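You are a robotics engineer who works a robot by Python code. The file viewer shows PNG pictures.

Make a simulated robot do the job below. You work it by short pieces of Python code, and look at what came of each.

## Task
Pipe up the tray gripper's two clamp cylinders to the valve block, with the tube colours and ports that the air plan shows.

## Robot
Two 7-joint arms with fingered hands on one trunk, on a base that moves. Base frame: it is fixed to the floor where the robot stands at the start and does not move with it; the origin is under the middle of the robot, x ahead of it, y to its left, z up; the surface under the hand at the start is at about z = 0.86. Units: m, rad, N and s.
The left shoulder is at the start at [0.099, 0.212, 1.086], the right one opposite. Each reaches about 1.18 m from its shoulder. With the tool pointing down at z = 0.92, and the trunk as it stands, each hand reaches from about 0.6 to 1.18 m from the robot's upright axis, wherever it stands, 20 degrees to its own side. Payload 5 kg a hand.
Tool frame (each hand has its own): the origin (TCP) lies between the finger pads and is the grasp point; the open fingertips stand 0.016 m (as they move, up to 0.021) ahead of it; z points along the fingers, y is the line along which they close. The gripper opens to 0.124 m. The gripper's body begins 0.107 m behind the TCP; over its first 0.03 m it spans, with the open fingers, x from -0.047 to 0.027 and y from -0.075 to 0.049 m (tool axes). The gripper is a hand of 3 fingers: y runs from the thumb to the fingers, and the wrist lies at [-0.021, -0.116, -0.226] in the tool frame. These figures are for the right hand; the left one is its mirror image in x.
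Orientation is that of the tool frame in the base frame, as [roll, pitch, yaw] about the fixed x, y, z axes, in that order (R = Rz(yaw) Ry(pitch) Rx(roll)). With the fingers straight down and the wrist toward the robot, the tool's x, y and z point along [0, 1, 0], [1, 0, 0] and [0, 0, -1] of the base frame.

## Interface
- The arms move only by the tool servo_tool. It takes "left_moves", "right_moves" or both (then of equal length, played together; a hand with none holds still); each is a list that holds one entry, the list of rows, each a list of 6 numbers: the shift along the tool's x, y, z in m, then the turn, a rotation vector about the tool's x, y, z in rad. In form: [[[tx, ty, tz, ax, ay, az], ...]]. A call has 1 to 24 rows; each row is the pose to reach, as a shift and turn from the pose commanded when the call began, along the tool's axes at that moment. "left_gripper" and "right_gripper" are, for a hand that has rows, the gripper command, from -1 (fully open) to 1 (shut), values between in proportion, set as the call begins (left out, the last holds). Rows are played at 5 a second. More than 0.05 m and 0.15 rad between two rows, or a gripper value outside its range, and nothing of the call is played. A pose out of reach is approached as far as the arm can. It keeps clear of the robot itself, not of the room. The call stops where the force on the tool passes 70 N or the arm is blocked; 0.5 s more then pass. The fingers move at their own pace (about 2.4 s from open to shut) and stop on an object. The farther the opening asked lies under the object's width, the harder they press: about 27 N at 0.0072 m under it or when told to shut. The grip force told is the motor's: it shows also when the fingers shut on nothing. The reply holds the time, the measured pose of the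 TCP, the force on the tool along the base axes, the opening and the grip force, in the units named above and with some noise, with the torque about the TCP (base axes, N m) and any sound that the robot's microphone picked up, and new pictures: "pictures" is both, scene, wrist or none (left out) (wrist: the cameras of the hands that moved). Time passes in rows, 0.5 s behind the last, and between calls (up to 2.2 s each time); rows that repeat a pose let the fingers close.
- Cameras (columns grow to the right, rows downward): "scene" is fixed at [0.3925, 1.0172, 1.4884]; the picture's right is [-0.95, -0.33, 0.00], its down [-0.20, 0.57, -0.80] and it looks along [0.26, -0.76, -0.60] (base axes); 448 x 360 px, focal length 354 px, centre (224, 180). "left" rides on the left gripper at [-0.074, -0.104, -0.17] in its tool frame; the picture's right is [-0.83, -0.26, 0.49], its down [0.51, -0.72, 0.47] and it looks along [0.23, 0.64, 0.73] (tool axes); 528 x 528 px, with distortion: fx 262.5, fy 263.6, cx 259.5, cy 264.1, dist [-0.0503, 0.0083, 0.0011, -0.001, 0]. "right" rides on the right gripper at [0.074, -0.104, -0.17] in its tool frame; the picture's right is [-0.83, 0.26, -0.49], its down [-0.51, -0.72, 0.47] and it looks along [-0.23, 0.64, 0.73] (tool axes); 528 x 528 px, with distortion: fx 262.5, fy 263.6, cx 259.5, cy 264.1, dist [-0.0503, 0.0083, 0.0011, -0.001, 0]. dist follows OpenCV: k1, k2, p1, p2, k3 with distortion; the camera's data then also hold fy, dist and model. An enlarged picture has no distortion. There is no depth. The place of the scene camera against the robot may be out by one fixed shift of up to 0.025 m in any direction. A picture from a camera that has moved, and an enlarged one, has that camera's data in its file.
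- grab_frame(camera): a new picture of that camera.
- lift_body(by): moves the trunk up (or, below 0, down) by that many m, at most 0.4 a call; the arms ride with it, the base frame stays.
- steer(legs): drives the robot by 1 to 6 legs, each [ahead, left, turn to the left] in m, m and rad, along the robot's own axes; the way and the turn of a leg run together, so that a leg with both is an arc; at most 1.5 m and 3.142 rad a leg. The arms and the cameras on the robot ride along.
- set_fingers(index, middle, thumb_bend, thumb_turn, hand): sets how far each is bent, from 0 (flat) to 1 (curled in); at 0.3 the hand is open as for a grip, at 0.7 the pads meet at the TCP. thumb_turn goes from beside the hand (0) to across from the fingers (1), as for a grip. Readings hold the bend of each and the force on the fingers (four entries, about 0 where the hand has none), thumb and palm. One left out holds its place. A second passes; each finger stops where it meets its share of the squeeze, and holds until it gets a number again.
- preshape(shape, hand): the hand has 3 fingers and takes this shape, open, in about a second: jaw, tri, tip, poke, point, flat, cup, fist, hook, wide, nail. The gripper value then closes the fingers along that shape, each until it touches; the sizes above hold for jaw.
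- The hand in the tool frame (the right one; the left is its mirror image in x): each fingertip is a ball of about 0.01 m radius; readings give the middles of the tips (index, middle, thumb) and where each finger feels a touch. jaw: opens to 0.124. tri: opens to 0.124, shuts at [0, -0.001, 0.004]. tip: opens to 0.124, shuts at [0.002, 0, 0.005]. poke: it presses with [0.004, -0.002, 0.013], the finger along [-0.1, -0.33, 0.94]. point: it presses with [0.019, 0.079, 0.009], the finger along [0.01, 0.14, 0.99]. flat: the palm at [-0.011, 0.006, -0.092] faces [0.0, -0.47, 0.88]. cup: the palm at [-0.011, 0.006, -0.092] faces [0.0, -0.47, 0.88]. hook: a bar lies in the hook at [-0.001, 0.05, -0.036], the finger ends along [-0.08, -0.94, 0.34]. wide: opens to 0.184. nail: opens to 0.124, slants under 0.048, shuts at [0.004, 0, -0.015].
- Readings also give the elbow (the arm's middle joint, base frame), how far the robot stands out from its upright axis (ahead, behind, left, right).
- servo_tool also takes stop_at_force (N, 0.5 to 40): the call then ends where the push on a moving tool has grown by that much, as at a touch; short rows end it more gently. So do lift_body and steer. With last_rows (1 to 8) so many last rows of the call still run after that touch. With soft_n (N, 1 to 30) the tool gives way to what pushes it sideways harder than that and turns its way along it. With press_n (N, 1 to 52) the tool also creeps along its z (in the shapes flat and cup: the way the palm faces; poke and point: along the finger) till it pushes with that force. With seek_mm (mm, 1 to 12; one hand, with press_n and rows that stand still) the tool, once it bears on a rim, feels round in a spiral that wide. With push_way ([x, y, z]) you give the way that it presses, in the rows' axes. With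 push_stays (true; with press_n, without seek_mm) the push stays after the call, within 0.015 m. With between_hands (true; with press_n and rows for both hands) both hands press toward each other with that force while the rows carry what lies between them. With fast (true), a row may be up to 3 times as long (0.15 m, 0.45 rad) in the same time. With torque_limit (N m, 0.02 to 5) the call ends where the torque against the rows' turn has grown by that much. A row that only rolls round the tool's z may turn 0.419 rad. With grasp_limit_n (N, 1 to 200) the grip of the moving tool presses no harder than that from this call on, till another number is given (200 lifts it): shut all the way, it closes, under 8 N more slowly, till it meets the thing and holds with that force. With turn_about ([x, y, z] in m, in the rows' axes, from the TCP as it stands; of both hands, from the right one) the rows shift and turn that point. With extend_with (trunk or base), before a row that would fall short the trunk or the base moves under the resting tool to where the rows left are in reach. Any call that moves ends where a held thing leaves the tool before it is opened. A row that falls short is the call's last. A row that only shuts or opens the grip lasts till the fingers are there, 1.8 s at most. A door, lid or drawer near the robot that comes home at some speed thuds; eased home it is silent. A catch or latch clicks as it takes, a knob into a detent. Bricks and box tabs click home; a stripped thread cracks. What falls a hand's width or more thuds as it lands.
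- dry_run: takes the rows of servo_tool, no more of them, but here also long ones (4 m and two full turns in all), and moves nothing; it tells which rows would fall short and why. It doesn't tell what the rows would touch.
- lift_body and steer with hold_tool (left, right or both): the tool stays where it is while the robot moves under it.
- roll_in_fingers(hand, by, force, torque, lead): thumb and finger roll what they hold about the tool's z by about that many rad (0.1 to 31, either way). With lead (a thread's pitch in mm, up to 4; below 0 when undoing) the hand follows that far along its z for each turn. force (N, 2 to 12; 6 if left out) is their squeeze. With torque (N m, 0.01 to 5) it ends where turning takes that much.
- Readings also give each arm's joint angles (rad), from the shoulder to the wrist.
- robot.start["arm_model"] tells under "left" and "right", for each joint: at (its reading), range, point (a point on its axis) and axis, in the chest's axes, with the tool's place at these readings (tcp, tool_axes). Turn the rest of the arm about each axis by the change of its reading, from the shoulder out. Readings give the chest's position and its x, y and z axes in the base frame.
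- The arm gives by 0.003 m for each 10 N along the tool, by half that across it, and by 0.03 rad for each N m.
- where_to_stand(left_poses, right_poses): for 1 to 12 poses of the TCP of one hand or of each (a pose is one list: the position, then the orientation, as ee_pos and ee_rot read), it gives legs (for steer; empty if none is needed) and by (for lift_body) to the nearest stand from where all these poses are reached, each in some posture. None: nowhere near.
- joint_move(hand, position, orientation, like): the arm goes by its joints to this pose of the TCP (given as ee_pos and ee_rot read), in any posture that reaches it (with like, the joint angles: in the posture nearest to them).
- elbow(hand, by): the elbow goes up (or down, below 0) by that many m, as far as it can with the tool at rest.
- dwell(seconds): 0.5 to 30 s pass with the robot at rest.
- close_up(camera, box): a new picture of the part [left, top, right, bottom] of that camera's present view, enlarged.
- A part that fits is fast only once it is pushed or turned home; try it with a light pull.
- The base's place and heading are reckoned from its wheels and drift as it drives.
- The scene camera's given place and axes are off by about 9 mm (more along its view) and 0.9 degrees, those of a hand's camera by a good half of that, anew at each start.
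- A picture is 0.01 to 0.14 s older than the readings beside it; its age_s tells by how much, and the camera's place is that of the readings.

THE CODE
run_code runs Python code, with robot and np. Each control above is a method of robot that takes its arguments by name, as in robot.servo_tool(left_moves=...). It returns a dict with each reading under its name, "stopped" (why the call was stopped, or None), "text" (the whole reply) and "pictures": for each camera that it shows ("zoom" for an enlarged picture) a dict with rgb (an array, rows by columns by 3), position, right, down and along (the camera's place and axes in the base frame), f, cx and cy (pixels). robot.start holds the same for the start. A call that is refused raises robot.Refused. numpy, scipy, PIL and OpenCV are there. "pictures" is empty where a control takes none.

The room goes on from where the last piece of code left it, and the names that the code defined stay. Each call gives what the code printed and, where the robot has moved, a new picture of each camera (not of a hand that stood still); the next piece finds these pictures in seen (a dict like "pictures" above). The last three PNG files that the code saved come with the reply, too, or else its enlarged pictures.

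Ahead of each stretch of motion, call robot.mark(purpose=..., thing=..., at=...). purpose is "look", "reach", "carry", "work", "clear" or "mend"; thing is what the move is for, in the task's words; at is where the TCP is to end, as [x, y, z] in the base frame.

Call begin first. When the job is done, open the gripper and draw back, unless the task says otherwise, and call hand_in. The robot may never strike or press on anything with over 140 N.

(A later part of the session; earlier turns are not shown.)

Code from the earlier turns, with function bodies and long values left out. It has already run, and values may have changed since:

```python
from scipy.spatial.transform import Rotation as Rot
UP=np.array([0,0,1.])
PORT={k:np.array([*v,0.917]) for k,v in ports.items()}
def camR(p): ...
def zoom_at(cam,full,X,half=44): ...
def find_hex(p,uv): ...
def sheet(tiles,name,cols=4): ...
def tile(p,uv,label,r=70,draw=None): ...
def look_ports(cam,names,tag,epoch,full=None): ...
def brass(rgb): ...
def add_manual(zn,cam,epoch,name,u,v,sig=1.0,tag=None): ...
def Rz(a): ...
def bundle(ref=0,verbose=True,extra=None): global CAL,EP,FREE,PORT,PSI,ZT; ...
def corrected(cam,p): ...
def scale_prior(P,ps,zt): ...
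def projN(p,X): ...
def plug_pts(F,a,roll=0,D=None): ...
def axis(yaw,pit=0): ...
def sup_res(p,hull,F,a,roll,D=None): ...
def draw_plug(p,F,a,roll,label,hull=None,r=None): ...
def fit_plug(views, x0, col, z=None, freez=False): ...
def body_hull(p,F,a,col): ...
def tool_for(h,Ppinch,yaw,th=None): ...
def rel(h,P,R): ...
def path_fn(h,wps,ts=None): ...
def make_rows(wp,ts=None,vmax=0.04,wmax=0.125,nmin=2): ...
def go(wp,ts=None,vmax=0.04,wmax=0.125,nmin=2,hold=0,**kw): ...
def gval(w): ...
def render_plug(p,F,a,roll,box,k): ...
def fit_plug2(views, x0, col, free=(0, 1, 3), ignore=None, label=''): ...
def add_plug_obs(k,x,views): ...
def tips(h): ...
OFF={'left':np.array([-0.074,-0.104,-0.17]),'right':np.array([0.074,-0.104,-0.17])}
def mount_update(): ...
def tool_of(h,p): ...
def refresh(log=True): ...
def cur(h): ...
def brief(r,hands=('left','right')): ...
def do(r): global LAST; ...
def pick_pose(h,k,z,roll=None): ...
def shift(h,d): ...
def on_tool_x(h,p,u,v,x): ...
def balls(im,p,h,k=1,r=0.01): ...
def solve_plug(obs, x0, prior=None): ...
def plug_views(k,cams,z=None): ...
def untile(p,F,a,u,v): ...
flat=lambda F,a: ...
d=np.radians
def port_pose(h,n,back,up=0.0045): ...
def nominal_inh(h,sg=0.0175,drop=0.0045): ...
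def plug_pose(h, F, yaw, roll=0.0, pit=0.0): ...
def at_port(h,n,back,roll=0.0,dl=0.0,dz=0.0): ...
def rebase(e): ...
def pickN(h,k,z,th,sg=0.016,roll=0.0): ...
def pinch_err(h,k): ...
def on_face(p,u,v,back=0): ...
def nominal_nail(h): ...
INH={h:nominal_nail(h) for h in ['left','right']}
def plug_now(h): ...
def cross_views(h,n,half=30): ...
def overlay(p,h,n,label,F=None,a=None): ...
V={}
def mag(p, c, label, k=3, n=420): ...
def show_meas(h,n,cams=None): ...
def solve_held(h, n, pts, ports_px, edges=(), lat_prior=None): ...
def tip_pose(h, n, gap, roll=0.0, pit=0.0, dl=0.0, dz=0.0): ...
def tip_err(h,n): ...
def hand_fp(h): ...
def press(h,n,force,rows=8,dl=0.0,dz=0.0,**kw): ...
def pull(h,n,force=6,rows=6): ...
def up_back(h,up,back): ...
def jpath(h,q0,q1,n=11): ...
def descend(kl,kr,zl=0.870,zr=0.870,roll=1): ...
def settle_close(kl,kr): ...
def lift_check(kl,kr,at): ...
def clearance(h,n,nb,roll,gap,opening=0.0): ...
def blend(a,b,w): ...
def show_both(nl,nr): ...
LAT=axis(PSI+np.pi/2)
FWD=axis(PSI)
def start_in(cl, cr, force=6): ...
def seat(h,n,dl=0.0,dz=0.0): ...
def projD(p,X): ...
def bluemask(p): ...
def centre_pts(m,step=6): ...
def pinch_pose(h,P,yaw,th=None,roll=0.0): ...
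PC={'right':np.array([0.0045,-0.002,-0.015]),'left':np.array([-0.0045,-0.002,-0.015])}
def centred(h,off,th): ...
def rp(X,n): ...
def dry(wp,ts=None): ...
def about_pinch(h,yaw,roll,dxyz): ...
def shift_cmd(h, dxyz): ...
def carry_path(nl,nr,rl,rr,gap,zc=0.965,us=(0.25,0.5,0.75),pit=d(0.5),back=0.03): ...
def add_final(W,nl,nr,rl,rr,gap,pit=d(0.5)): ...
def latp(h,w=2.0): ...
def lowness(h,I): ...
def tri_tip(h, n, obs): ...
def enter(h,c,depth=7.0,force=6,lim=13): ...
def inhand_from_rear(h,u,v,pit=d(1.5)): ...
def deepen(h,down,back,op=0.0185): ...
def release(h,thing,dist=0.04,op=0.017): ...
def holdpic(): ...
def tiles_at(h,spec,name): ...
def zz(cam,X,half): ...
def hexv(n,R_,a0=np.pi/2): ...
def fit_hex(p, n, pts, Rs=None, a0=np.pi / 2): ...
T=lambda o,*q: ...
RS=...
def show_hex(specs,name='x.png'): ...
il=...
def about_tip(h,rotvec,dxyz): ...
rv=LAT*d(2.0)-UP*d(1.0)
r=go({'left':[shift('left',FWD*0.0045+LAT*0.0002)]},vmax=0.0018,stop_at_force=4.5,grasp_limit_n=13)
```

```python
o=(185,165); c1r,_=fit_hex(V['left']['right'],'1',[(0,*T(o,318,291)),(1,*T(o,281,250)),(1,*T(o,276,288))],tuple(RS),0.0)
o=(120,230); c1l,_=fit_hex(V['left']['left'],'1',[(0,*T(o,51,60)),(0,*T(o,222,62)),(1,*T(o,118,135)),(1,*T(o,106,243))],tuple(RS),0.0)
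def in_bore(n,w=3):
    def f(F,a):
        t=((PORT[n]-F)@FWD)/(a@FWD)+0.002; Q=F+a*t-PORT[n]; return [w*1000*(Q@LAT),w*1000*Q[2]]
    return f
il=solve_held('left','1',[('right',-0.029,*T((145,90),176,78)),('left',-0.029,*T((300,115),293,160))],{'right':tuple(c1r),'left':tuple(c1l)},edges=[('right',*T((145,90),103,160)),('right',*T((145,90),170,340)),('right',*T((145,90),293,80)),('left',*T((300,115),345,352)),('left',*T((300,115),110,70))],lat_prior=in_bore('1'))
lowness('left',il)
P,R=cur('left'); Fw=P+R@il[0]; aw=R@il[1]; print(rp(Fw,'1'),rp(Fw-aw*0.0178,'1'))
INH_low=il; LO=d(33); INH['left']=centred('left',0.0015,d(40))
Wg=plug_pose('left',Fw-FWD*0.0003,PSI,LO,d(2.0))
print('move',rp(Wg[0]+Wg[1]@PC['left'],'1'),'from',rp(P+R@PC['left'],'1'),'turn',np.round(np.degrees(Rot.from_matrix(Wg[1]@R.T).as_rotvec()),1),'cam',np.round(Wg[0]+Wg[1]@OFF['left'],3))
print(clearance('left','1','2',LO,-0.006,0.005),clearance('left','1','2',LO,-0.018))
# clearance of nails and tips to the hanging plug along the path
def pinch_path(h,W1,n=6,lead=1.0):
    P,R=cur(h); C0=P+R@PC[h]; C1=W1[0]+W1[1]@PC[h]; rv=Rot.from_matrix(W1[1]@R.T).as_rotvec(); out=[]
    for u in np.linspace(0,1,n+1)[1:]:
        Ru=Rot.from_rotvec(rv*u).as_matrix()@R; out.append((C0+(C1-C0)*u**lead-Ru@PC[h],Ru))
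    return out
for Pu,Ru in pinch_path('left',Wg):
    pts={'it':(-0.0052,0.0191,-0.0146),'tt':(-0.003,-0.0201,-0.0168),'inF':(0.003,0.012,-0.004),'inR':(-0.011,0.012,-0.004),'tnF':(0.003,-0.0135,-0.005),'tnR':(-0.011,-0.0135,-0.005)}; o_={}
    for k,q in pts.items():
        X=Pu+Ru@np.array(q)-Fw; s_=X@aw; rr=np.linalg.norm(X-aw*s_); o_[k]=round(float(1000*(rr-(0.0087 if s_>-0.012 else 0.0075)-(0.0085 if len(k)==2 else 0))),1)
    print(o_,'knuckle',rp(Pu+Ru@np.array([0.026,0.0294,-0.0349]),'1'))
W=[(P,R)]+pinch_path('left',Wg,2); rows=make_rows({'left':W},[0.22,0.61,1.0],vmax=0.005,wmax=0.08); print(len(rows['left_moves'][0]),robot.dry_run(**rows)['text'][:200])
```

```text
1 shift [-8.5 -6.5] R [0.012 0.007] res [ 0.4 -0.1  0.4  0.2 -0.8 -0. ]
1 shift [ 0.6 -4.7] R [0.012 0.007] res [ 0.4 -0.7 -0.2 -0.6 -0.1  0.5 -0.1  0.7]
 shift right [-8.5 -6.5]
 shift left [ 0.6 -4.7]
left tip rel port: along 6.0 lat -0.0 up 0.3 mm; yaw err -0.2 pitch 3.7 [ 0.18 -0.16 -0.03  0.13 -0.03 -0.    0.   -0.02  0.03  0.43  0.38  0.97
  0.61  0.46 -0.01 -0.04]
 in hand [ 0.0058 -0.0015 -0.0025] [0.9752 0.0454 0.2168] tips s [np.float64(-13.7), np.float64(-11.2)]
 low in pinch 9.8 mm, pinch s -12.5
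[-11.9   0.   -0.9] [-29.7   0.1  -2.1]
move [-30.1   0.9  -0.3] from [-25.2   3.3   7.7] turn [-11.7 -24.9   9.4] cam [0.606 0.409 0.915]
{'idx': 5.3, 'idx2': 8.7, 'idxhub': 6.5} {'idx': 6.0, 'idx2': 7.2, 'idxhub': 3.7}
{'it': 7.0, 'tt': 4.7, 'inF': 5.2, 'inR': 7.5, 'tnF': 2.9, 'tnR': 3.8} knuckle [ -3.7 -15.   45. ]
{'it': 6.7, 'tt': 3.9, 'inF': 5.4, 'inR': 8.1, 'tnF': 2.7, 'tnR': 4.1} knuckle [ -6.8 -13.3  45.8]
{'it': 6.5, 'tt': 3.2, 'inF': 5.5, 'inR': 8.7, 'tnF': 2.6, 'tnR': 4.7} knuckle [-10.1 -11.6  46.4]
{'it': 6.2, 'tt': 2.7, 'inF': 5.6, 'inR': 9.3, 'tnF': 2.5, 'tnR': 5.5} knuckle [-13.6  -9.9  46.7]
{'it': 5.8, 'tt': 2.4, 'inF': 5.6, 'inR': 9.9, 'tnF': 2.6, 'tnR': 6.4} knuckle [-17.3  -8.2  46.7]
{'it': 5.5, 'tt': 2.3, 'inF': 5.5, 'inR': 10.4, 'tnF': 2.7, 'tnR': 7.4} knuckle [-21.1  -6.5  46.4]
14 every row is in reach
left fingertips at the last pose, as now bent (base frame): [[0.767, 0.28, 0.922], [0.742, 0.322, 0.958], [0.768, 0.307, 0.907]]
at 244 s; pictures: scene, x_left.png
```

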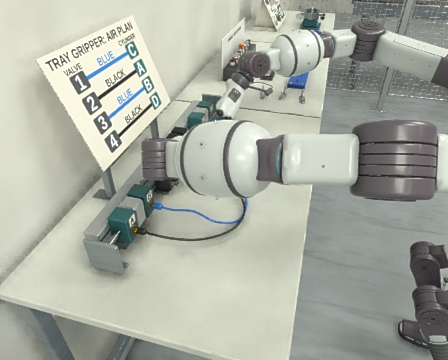

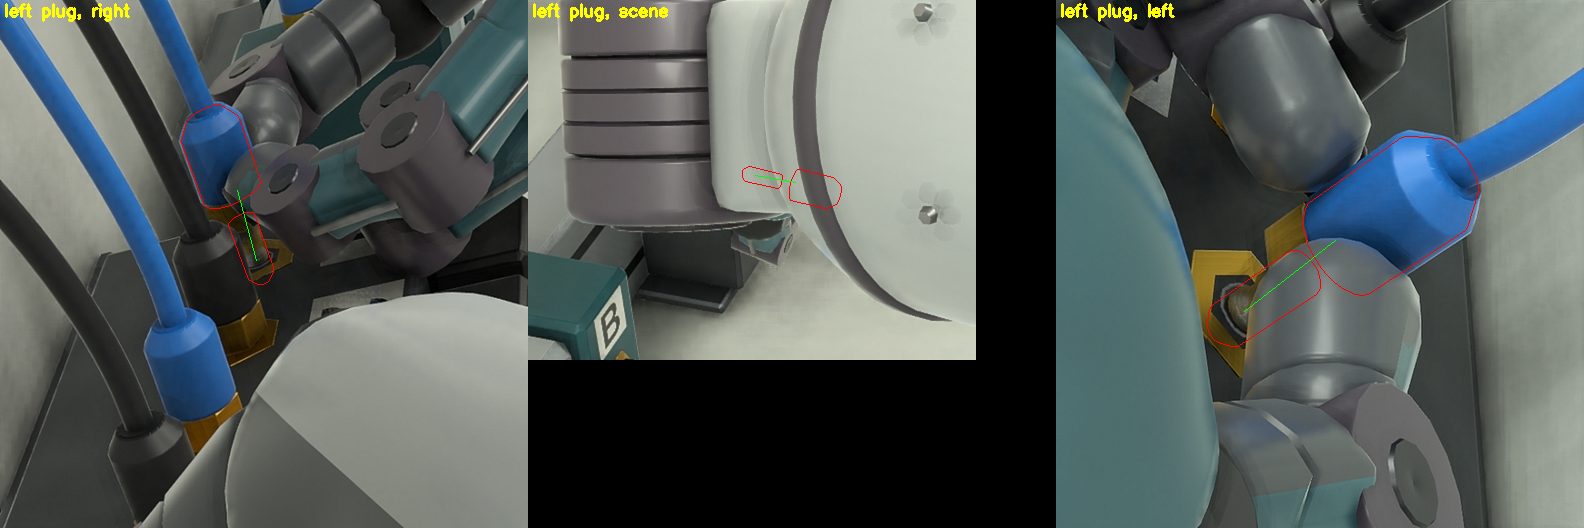

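```python
for th,ro,off in [(35,31,0.002),(36,32,0.002),(35,33,0.002)]:
    INH['left']=centred('left',off,d(th)); W=plug_pose('left',Fw-FWD*0.001-UP*0.001,PSI,d(ro),0.0); Wend=tip_pose('left','1',-0.018,d(ro))
    print(th,ro,'cam',np.round(W[0]+W[1]@OFF['left'],3),np.round(Wend[0]+Wend[1]@OFF['left'],3),clearance('left','1','2',d(ro),-0.018),'knuckle',rp(Wend[0]+Wend[1]@np.array([0.026,0.0294,-0.0349]),'1'))
LO=d(32); INH['left']=centred('left',0.002,d(35.5)); Wg=plug_pose('left',Fw-FWD*0.001-UP*0.0012+LAT*0.0004,PSI,LO,0.0)
print('pinch to',rp(Wg[0]+Wg[1]@PC['left'],'1'),'turn',np.round(np.degrees(Rot.from_matrix(Wg[1]@R.T).as_rotvec()),1))
W=[(P,R)]+pinch_path('left',Wg,2); rows=make_rows({'left':W},[0.25,0.63,1.0],vmax=0.006,wmax=0.085); print(len(rows['left_moves'][0]),robot.dry_run(**rows)['text'][:60])
```

```text
35 31 cam [0.612 0.416 0.936] [0.625 0.417 0.938] {'idx': 5.6, 'idx2': 6.6, 'idxhub': 3.3} knuckle [-4.2 -8.5 46.9]
36 32 cam [0.611 0.415 0.931] [0.623 0.416 0.933] {'idx': 6.0, 'idx2': 7.2, 'idxhub': 3.9} knuckle [-4.8 -7.5 47.2]
35 33 cam [0.612 0.417 0.931] [0.625 0.417 0.933] {'idx': 6.6, 'idx2': 7.8, 'idxhub': 4.6} knuckle [-4.2 -6.8 47.1]
pinch to [-30.7   1.5  -0.4] turn [-11.  -18.9   7.4]
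10 every row is in reach
left fingertips at the last pose, as n
at 244 s; pictures: scene
```

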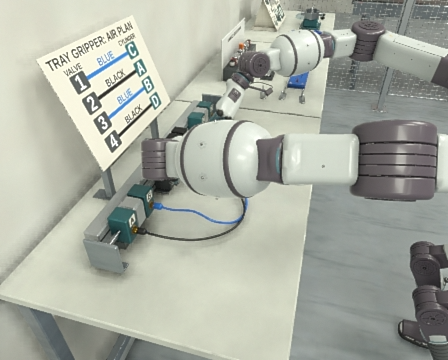

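```python
robot.mark(purpose='mend',thing='blue tube plug at port 1 (it pivoted in the pinch; grip it deeper)',at=[float(v) for v in Wg[0]])
r=go({'left':W},ts=[0.25,0.63,1.0],vmax=0.006,wmax=0.085,left_gripper=gval(0.021))
print(r['left_fingertips'],r['left_grip_width'],r.get('left_touch')); tip_err('left','1')
V['left']=cross_views('left','1'); sheet([overlay(V['left'][c],'left','1',c) for c in ('right','scene','left')],'x.png',3)
```

```text
t 247.3 stopped None
  left [0.7795 0.2879 0.9054] F [-0.5, -0.2, 0.6] T [-0.03, 0.0, 0.01] w 0.0212 gf 0.0 ff [0.0, 0.0, 0.0, 0.1, 0.1, 0.1] q [-0.7   2.24  1.02  1.34  0.26  0.62  0.84]
  right [0.788  0.0251 0.9086] F [-0.3, -0.1, -0.1] T [0.01, -0.05, -0.01] w 0.0087 gf 8.7 ff [8.3, 0.0, 0.0, 0.0, 8.2, 0.1] q [ 2.34  0.54 -1.74  1.37  1.92 -0.65 -1.16]
  err left [ 0.6  0.2 -1.1] [2.8 8.3 5.2] rows 10
[[-0.0048, 0.0209, -0.0144], [0.0132, -0.0046, -0.0572], [-0.0039, -0.0221, -0.017]] 0.0212 None
  tip left 1 along 5.7 lat 0.7 up -3.4 yaw 0.3 pitch -0.5 fingers [-0.0048, 0.0209, -0.0144] [-0.0039, -0.0221, -0.017]
at 247 s; pictures: scene, left, x.png
```

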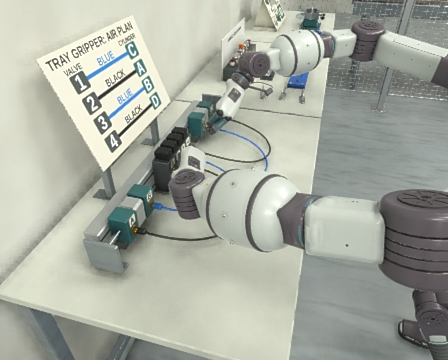

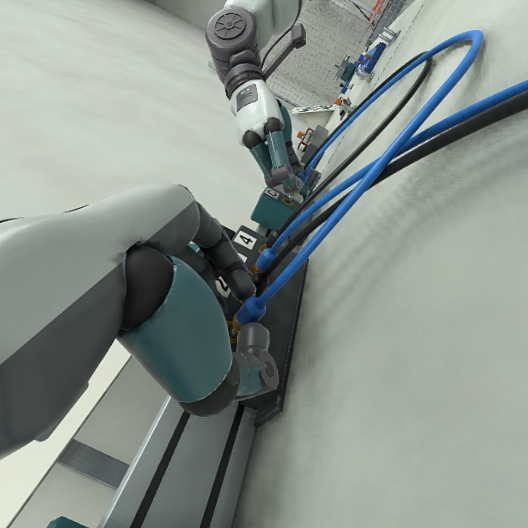

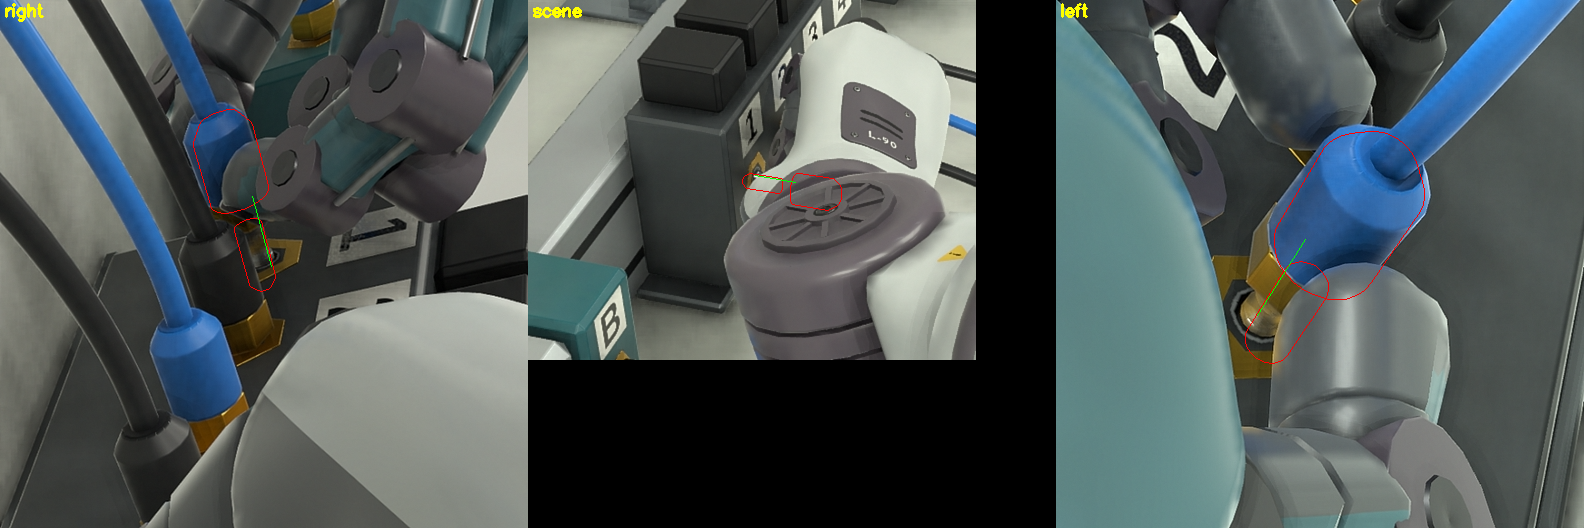

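```python
r=go({'left':[shift('left',[0,0,0])]},hold=2,left_gripper=1.0,grasp_limit_n=13)
print(r['left_fingertips'],r['left_grip_width'],r.get('left_touch')); hand_fp('left')
P,R=cur('left'); tc=(np.array(r['left_touch'][0])+np.array(r['left_touch'][2]))/2
print('touch centre',tc,rp(P+R@tc,'1'))
V['left']=cross_views('left','1')
tiles_at('left',[('right',(255,235)),('right',(215,160)),('left',(205,310)),('left',(325,175))],'m_left1.png')
```

```text
t 249.0 stopped None
  left [0.7799 0.2882 0.9059] F [0.9, 0.4, 0.7] T [-0.06, 0.0, 0.0] w 0.0108 gf 12.7 ff [9.7, 0.1, 0.1, 0.0, 10.0, 0.0] q [-0.7   2.24  1.02  1.34  0.26  0.62  0.84]
  right [0.788  0.0252 0.9086] F [0.1, -0.5, 0.2] T [0.02, -0.01, -0.03] w 0.0087 gf 9.5 ff [8.3, 0.2, 0.1, 0.1, 8.3, 0.0] q [ 2.34  0.54 -1.74  1.37  1.92 -0.65 -1.16]
  err left [0.4 0.2 0.5] [-1.1 -0.2 -0.2] rows 4
[[-0.0057, 0.0134, -0.0139], [0.013, -0.0049, -0.0691], [-0.0032, -0.0168, -0.0169]] 0.0108 [[-0.0031, 0.0069, -0.0099], None, [-0.0025, -0.0092, -0.0132]]
  F along 0.9 lat 0.3 up 0.7
touch centre [-0.0028 -0.0011 -0.0116] [-26.3   0.1  -2.1]
at 249 s; pictures: scene, left, m_left1.png
```

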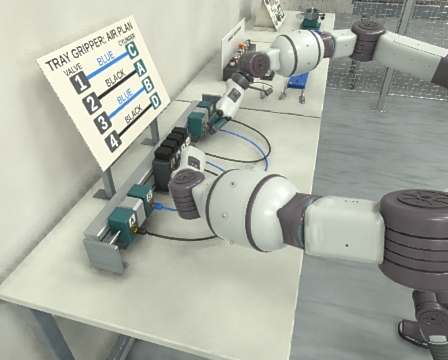

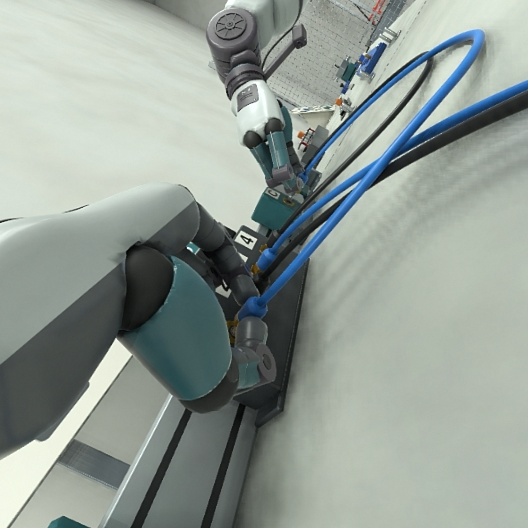

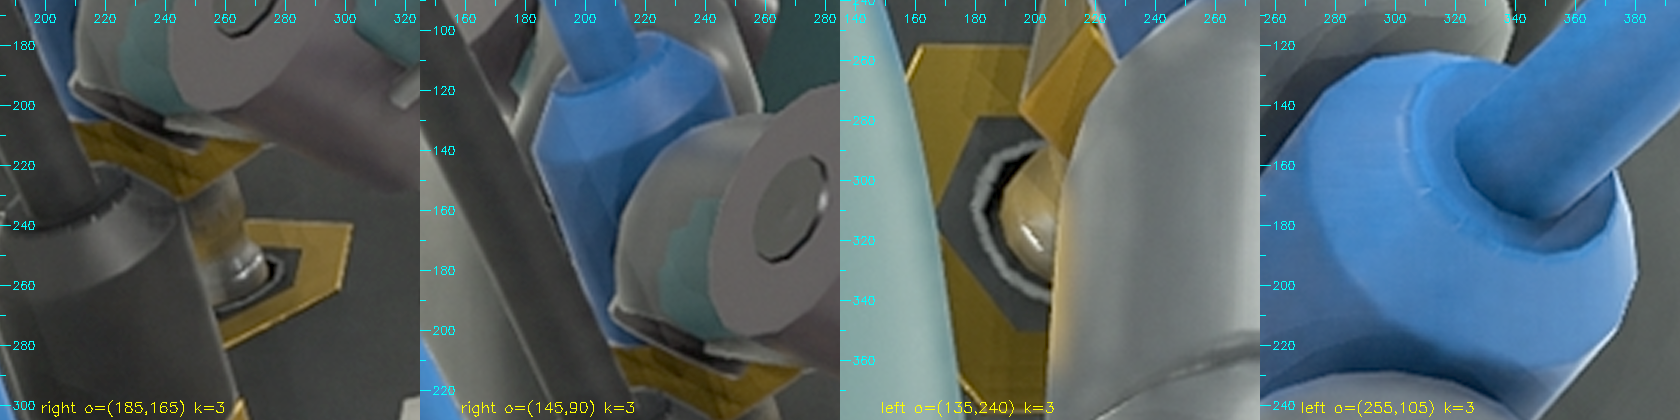

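```python
robot.mark(purpose='work',thing='blue tube plug into port 1',at=[float(v) for v in cur('left')[0]+FWD*0.013])
side=UP*0.0017
r=go({'left':[shift('left',side+FWD*0.0005),shift('left',side+FWD*0.0035)]},ts=[0.5,1.0],vmax=0.002,stop_at_force=7,grasp_limit_n=16)
hand_fp('left'); print(r['left_fingertips'],r['left_grip_width'],r.get('left_touch'))
P,R=cur('left'); tc=(np.array(r['left_touch'][0])+np.array(r['left_touch'][2]))/2
print('touch centre',tc,rp(P+R@tc,'1'))
V['left']=cross_views('left','1')
tiles_at('left',[('right',(255,235)),('right',(215,160)),('left',(205,310)),('left',(325,175))],'m_left1.png')
```

```text
t 250.2 stopped None
  left [0.7825 0.2889 0.9093] F [-3.2, -0.4, -1.0] T [0.01, -0.03, -0.01] w 0.0091 gf 15.8 ff [13.7, 0.1, 0.1, 0.1, 14.1, 0.0] q [-0.7   2.25  1.02  1.33  0.26  0.63  0.85]
  right [0.7877 0.0251 0.9088] F [0.2, -1.4, -0.3] T [-0.01, -0.02, 0.0] w 0.0086 gf 9.1 ff [8.2, 0.0, 0.0, 0.0, 8.1, 0.1] q [ 2.34  0.54 -1.74  1.37  1.92 -0.65 -1.16]
  err left [-0.9  0.5  1.7] [-1.1 -2.4 -0.2] rows 4
  F along -3.2 lat -0.2 up -1.0
[[-0.0057, 0.0134, -0.0139], [0.0135, -0.0029, -0.0708], [-0.0033, -0.0168, -0.0166]] 0.0091 [[-0.0027, 0.0075, -0.0102], None, [-0.0022, -0.0087, -0.0105]]
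touch centre [-0.0024 -0.0006 -0.0104] [-22.7  -0.2   0.9]
at 250 s; pictures: scene, m_left1.png
```

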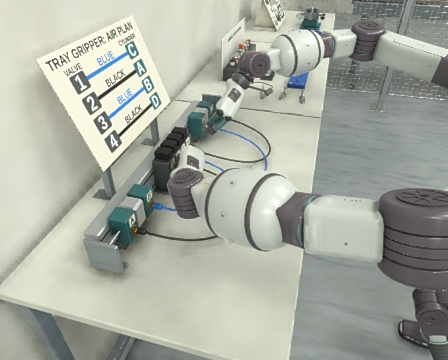

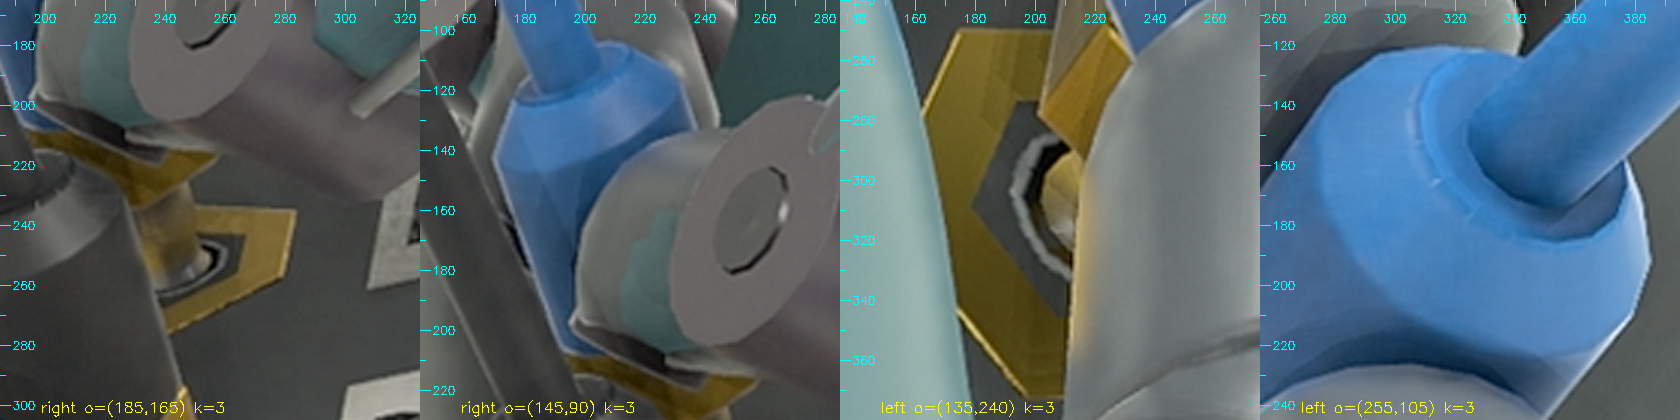

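```python
r=seat('left','1',dz=-0.0003)
print(r['left_fingertips'],r['left_grip_width'],r.get('left_touch'))
V['left']=cross_views('left','1'); V['right']=cross_views('right','C')
sheet([overlay(V[h][c],h,n,h+' plug, '+c) for h,n,cs in [('left','1',('right','scene','left')),('right','C',('left','scene','right'))] for c in cs],'x.png',3)
```

```text
t 252.2 stopped None
  left [0.7919 0.2891 0.9086] F [-16.3, 1.8, -0.9] T [0.0, -0.03, 0.03] w 0.0086 gf 27.4 ff [25.3, 0.1, 0.1, 0.0, 26.9, 0.1] q [-0.7   2.28  1.02  1.28  0.27  0.65  0.85]
  right [0.7875 0.0259 0.9121] F [-0.1, 0.2, -0.1] T [-0.04, 0.0, -0.03] w 0.0093 gf 9.0 ff [7.9, 0.1, 0.0, 0.1, 7.7, 0.0] q [ 2.34  0.54 -1.74  1.37  1.92 -0.65 -1.16]
  > heard: snap
  tip left 1 along 18.1 lat 1.1 up -0.3 yaw 0.2 pitch -0.5 fingers [-0.0057, 0.0134, -0.0139] [-0.0046, -0.0175, -0.0166]
  F along -16.1 lat 2.9 up -0.9
t 253.7 stopped None
  left [0.7889 0.2878 0.9078] F [6.4, 0.7, -0.3] T [-0.05, 0.09, -0.01] w 0.0065 gf 27.0 ff [23.4, 0.1, 0.0, 0.0, 24.2, 0.0] q [-0.7   2.27  1.01  1.3   0.27  0.64  0.85]
  right [0.7892 0.0252 0.9102] F [-0.1, 0.0, -0.3] T [-0.01, 0.0, -0.03] w 0.0093 gf 9.0 ff [7.8, 0.0, 0.0, 0.0, 7.7, 0.0] q [ 2.34  0.54 -1.74  1.37  1.92 -0.65 -1.16]
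  tip left 1 along 15.1 lat -0.0 up -1.1 yaw 0.3 pitch -0.6 fingers [-0.0055, 0.0138, -0.0136] [-0.0023, -0.0166, -0.0158]
  F along 6.4 lat 0.3 up -0.3
[[-0.0055, 0.0138, -0.0136], [0.0135, -0.0029, -0.0708], [-0.0023, -0.0166, -0.0158]] 0.0065 [[-0.0025, 0.0071, -0.0084], None, [0.0006, -0.0094, -0.0088]]
at 254 s; pictures: scene, left, x.png
```

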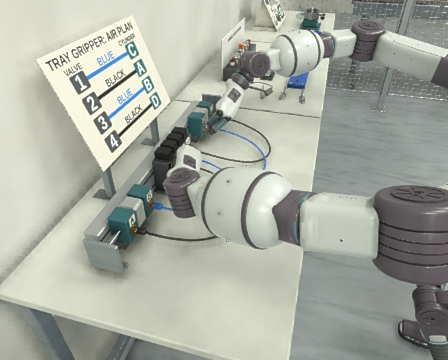

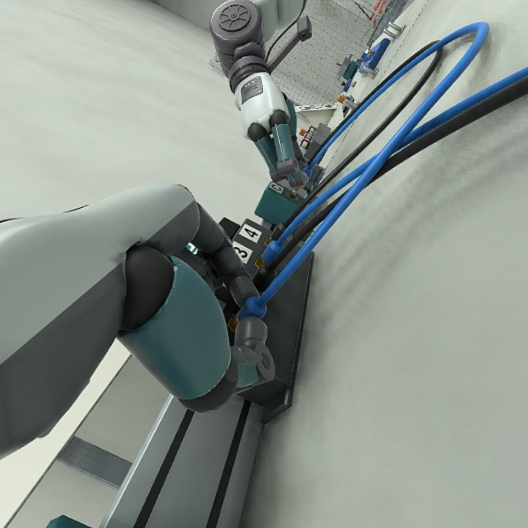

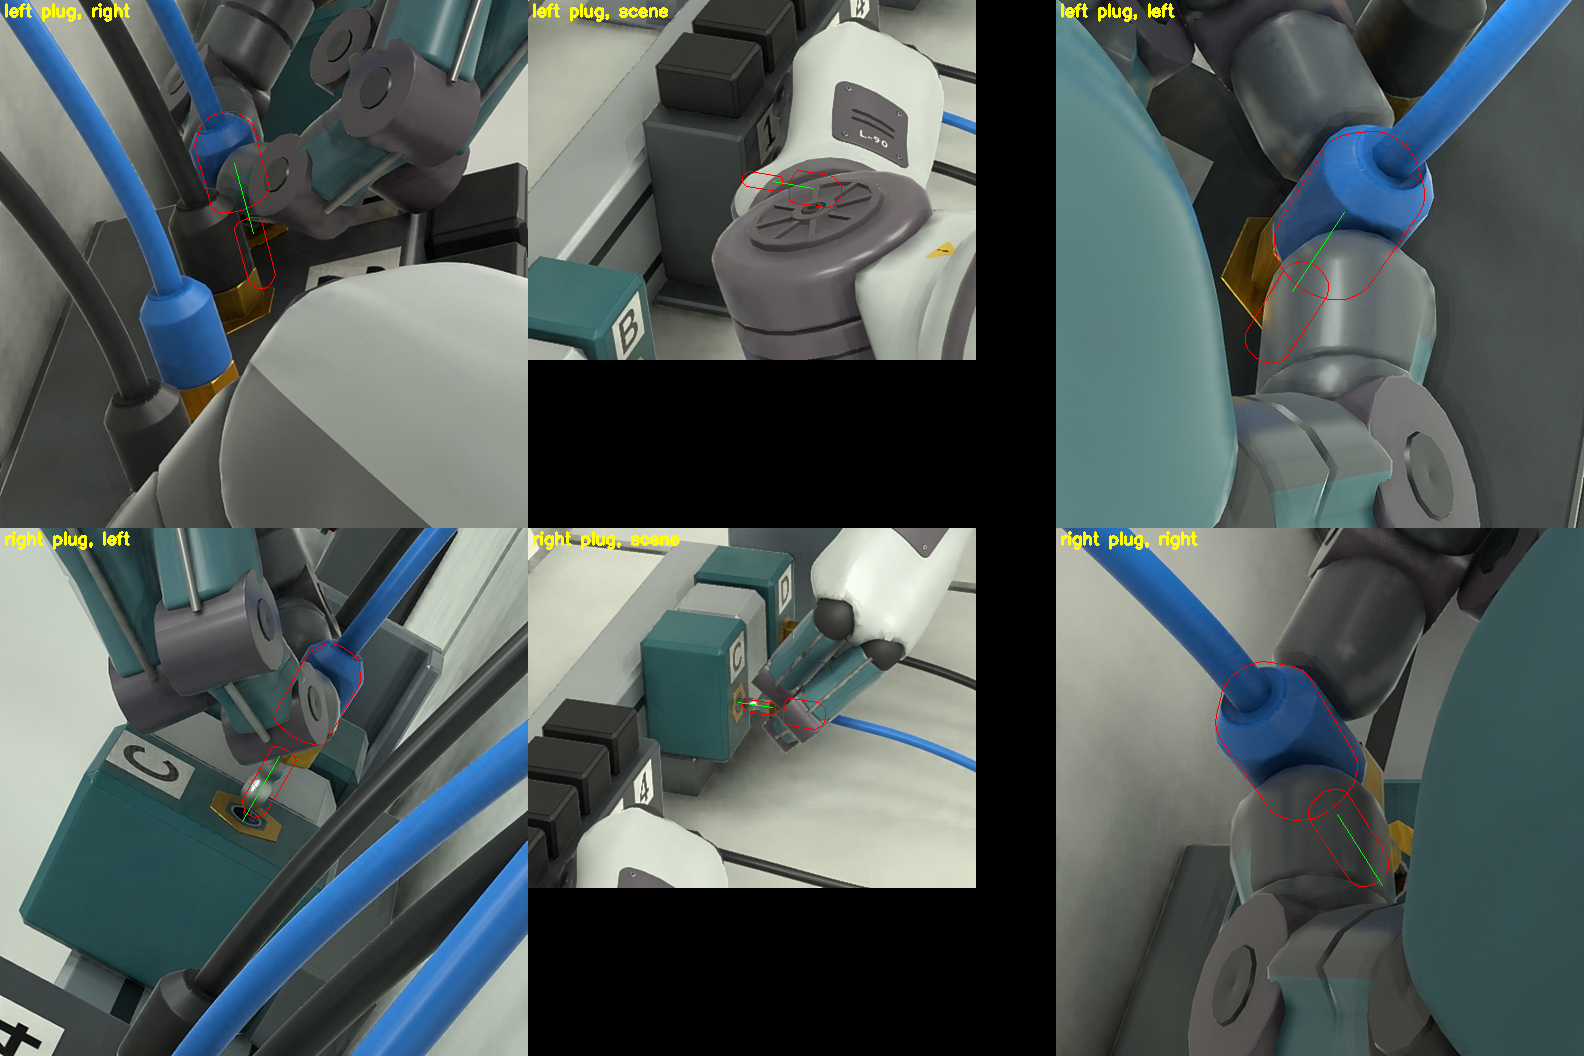

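```python
r=release('left','blue tube plug in port 1',dist=0.045,op=0.019)
show_meas('right','C')
tiles_at('right',[('right',(330,335))],'m_own.png')
tl=[]
for cam in ['left','right']:
    full=robot.grab_frame(camera=cam)['pictures'][cam]; p=zoom_at(cam,corrected(cam,full),PORT['1']-FWD*0.01,half=44); tl.append(np.asarray(p['rgb']).astype(np.uint8))
sheet(tl,'p1.png',2)
```

```text
t 256.5 stopped None
  left [0.7674 0.3072 0.9426] F [0.4, 0.1, 0.5] T [0.05, 0.03, 0.04] w 0.0197 gf 0.2 ff [0.1, 0.0, 0.0, 0.1, 0.0, 0.0] q [-0.61  2.21  0.97  1.37  0.24  0.65  0.9 ]
  right [0.7888 0.025  0.9106] F [0.1, -0.2, 0.3] T [0.02, -0.01, 0.03] w 0.0091 gf 9.3 ff [7.4, 0.1, 0.0, 0.1, 7.5, 0.2] q [ 2.34  0.54 -1.74  1.37  1.92 -0.65 -1.16]
  err left [-1.3 -0.8 -0. ] [-0.4 -2.4 -1.5] rows 6
[[-0.0051, 0.0195, -0.0143], [0.0127, -0.0038, -0.0567], [-0.0023, -0.0214, -0.0153]] 0.0197 None
at 257 s; pictures: scene, left, m_right.png, m_own.png, p1.png
```

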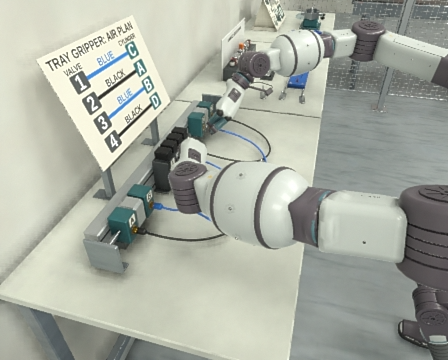

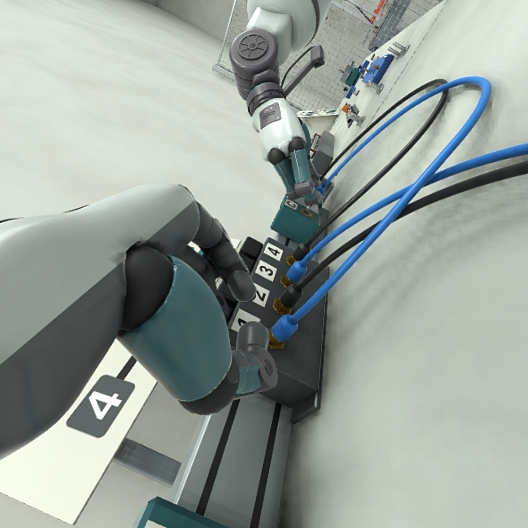

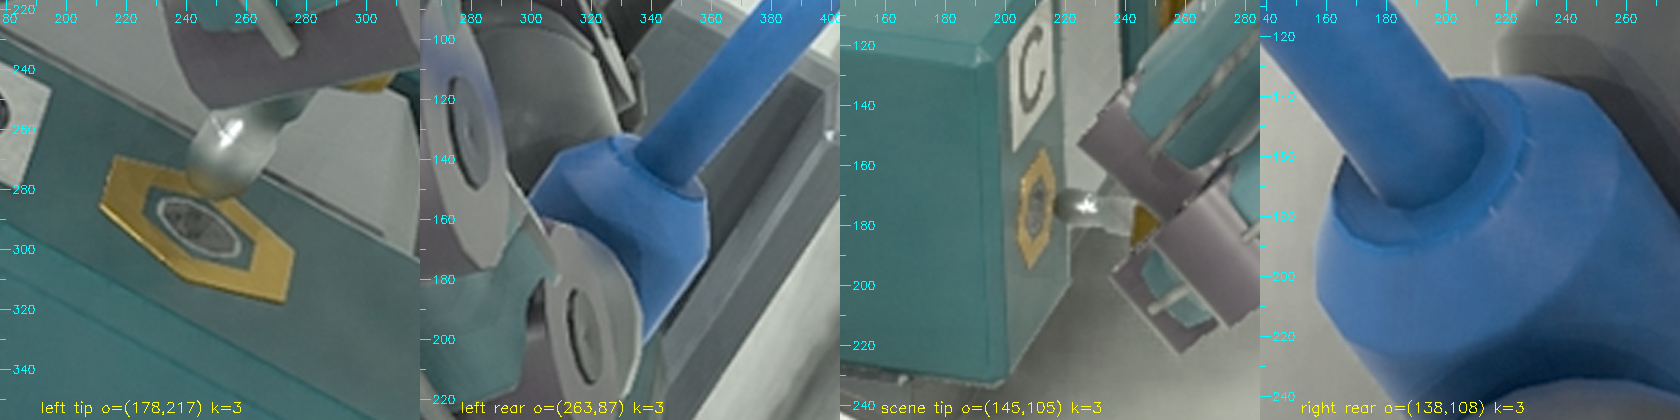

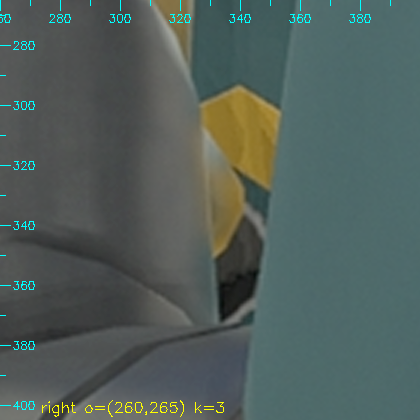

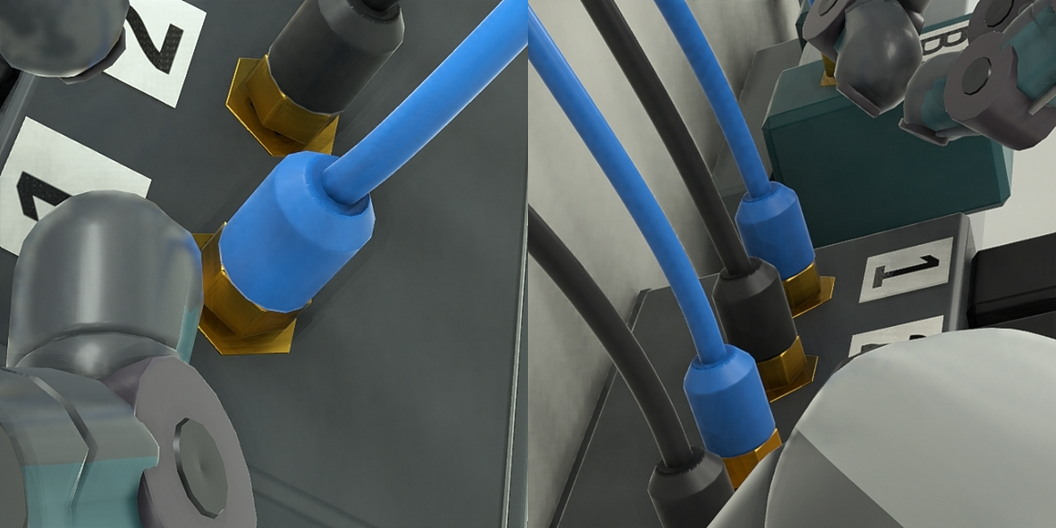

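```python
tl_=T((178,217),229,155); pl_=T((178,217),196,228); ts_=T((145,105),235,206); ps_=T((145,105),196,208)
x=tri_tip('right','C',{'left':(tl_,pl_),'scene':(ts_,ps_)})
x2=tri_tip('right','C',{'left':(tl_,pl_),'scene':(ts_,ps_),'right':(T((260,265),177,195),(324.8,354.6))})
ir=solve_held('right','C',[('left',0.0145,*tl_),('left',-0.029,*T((263,87),246,172)),('scene',0.0145,*ts_),('right',-0.029,*T((138,108),175,163))],{'left':pl_,'scene':ps_,'right':(324.8,354.6)},edges=[('left',*T((263,87),288,260)),('left',*T((263,87),135,158)),('right',*T((138,108),57,290)),('right',*T((138,108),335,110))])
lowness('right',ir)
```

```text
right tip: along -3.9 lat -1.4 up 0.8 res [-0.02  0.08  0.08 -0.02] sd per 0.2mm [0.3  0.67 0.27]
right tip: along -4.3 lat -0.2 up 1.4 res [-0.47 -0.01  0.05  0.03 -0.41 -0.05] sd per 0.2mm [0.14 0.19 0.13]
 shift left [ 0.3 -1.3]
 shift scene [ 0.1 -0.1]
 shift right [ 0.1 -3.3]
right tip rel port: along -3.6 lat -2.1 up 0.8 mm; yaw err -2.3 pitch 2.6 [ 0.06  0.17 -0.64 -0.15 -0.08 -0.18 -0.5  -0.4   0.01 -0.07  0.02 -0.08
  0.06  0.73  0.76  0.09  0.33]
 in hand [-0.0051 -0.0028 -0.0006] [-0.8358 -0.0499  0.5468] tips s [np.float64(-16.1), np.float64(-14.7)]
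 low in pinch 7.0 mm, pinch s -15.4
at 257 s; pictures: x_right.png
```

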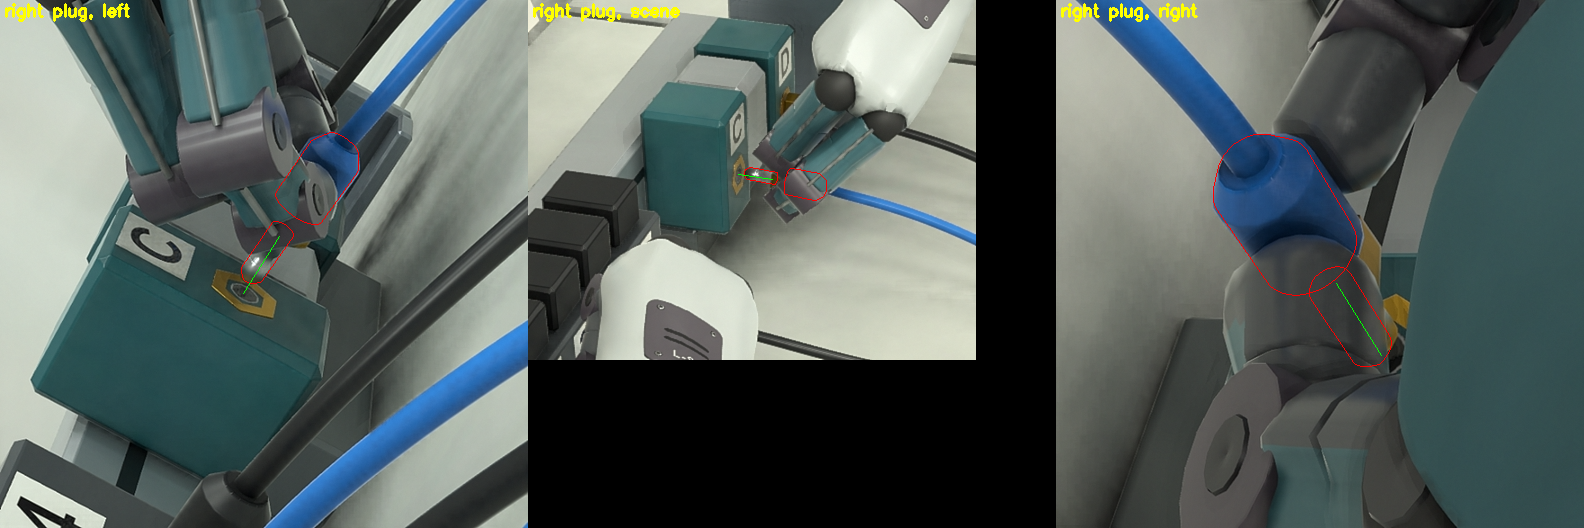

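```python
INH['right']=blend(ir,INH['right'],0.4)
robot.mark(purpose='work',thing='blue tube plug into port C',at=[float(v) for v in cur('right')[0]+FWD*0.022])
rv=LAT*d(1.2)+UP*d(1.0); side=LAT*0.0005-UP*0.0013
r=go({'right':[about_tip('right',rv,side+FWD*0.0026),about_tip('right',rv,side+FWD*0.0122)]},ts=[0.33,1.0],vmax=0.0022,stop_at_force=6,grasp_limit_n=14)
hand_fp('right'); print(r['right_fingertips'],r['right_grip_width'],r.get('right_touch')); tip_err('right','C'); show_meas('right','C')
```

```text
t 258.8 stopped None
  left [0.7675 0.3072 0.9427] F [0.4, 0.8, -0.6] T [-0.03, -0.01, 0.01] w 0.0197 gf 0.0 ff [0.0, 0.0, 0.1, 0.1, 0.0, 0.1] q [-0.61  2.21  0.97  1.36  0.24  0.65  0.9 ]
  right [0.8005 0.0246 0.9098] F [-3.8, 0.4, -0.8] T [0.01, 0.01, -0.01] w 0.0096 gf 14.2 ff [9.7, 0.1, 0.0, 0.0, 9.7, 0.0] q [ 2.31  0.52 -1.69  1.3   1.97 -0.71 -1.24]
  err right [-0.3 -1.4  0.1] [ 4.3 -0.4  1.9] rows 9
  F along -3.8 lat 0.6 up -0.8
[[0.0058, 0.0136, -0.0155], [-0.0126, -0.003, -0.0717], [0.0037, -0.0174, -0.0157]] 0.0096 [[0.0019, 0.0066, -0.0082], None, [0.0012, -0.0087, -0.0078]]
  tip right C along 8.3 lat -2.1 up -0.9 yaw -0.3 pitch 0.7 fingers [0.0058, 0.0136, -0.0155] [0.0037, -0.0174, -0.0157]
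at 259 s; pictures: scene, right, m_right.png
```

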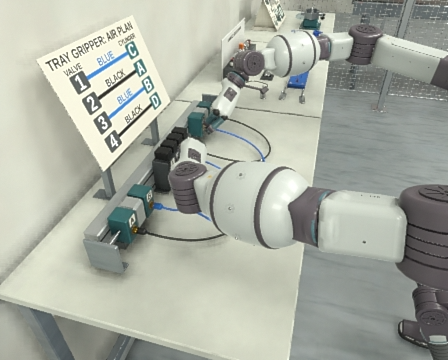

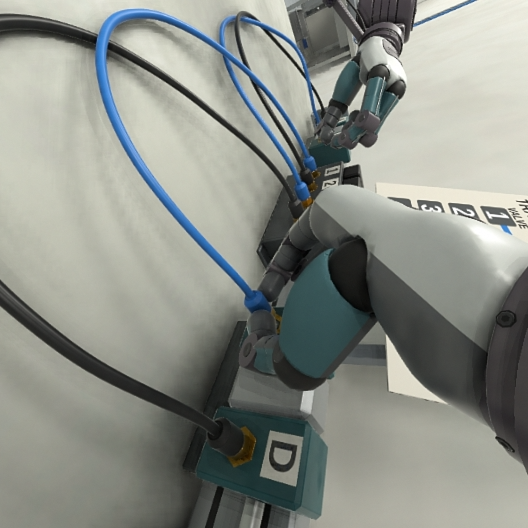

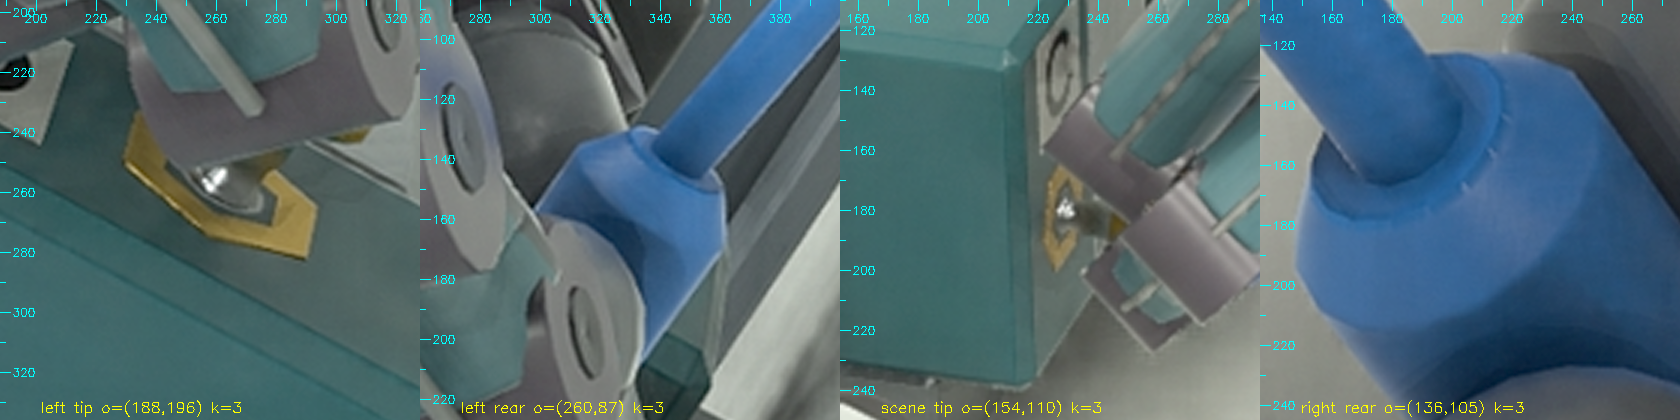

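```python
P,R=cur('right'); C0=P+R@PC['right']; Rr=Rot.from_rotvec(-LAT*d(4.5)).as_matrix(); R2=Rr@R
Wg=(C0-UP*0.0052-FWD*0.0032-R2@PC['right'],R2); print('tilt',np.degrees(np.arcsin((R2.T@FWD)[2])),'pinch',rp(C0,'C'),rp(Wg[0]+R2@PC['right'],'C'))
robot.mark(purpose='work',thing='blue tube plug at port C (deeper grip for the push)',at=[float(v) for v in Wg[0]])
r=go({'right':[(P,R),Wg]},ts=[0.35,1.0],vmax=0.004,nmin=4,stop_at_force=4,right_gripper=gval(0.0195))
print(r['right_fingertips'],r['right_grip_width'],r.get('right_touch'))
INH['right']=centred('right',0.0015,d(38)); tip_err('right','C')
V['right']=cross_views('right','C'); sheet([overlay(p,'right','C',c) for c,p in V['right'].items()],'x.png',3)
```

```text
tilt 39.09433593270832 pinch [-25.8  -2.3   5.5] [-29.   -2.3   0.3]
t 260.9 stopped None
  left [0.7678 0.3076 0.9424] F [-0.3, -0.3, 0.0] T [0.01, -0.02, 0.0] w 0.0197 gf 0.0 ff [0.1, 0.0, 0.0, 0.0, 0.1, 0.0] q [-0.61  2.21  0.97  1.36  0.24  0.65  0.9 ]
  right [0.7974 0.0267 0.9065] F [0.2, -0.6, 1.5] T [0.0, 0.04, -0.01] w 0.0198 gf 0.3 ff [0.0, 0.0, 0.1, 0.0, 0.0, 0.0] q [ 2.31  0.55 -1.71  1.36  1.89 -0.62 -1.2 ]
  err right [-0.6  2.3  0.9] [-2.6  2.1 -1. ] rows 4
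[[0.0051, 0.0206, -0.0136], [-0.0137, -0.0047, -0.057], [0.0031, -0.0194, -0.0174]] 0.0198 None
  tip right C along 6.3 lat 1.1 up 0.3 yaw 1.6 pitch 1.0 fingers [0.0051, 0.0206, -0.0136] [0.0031, -0.0194, -0.0174]
at 261 s; pictures: scene, right, x.png
```

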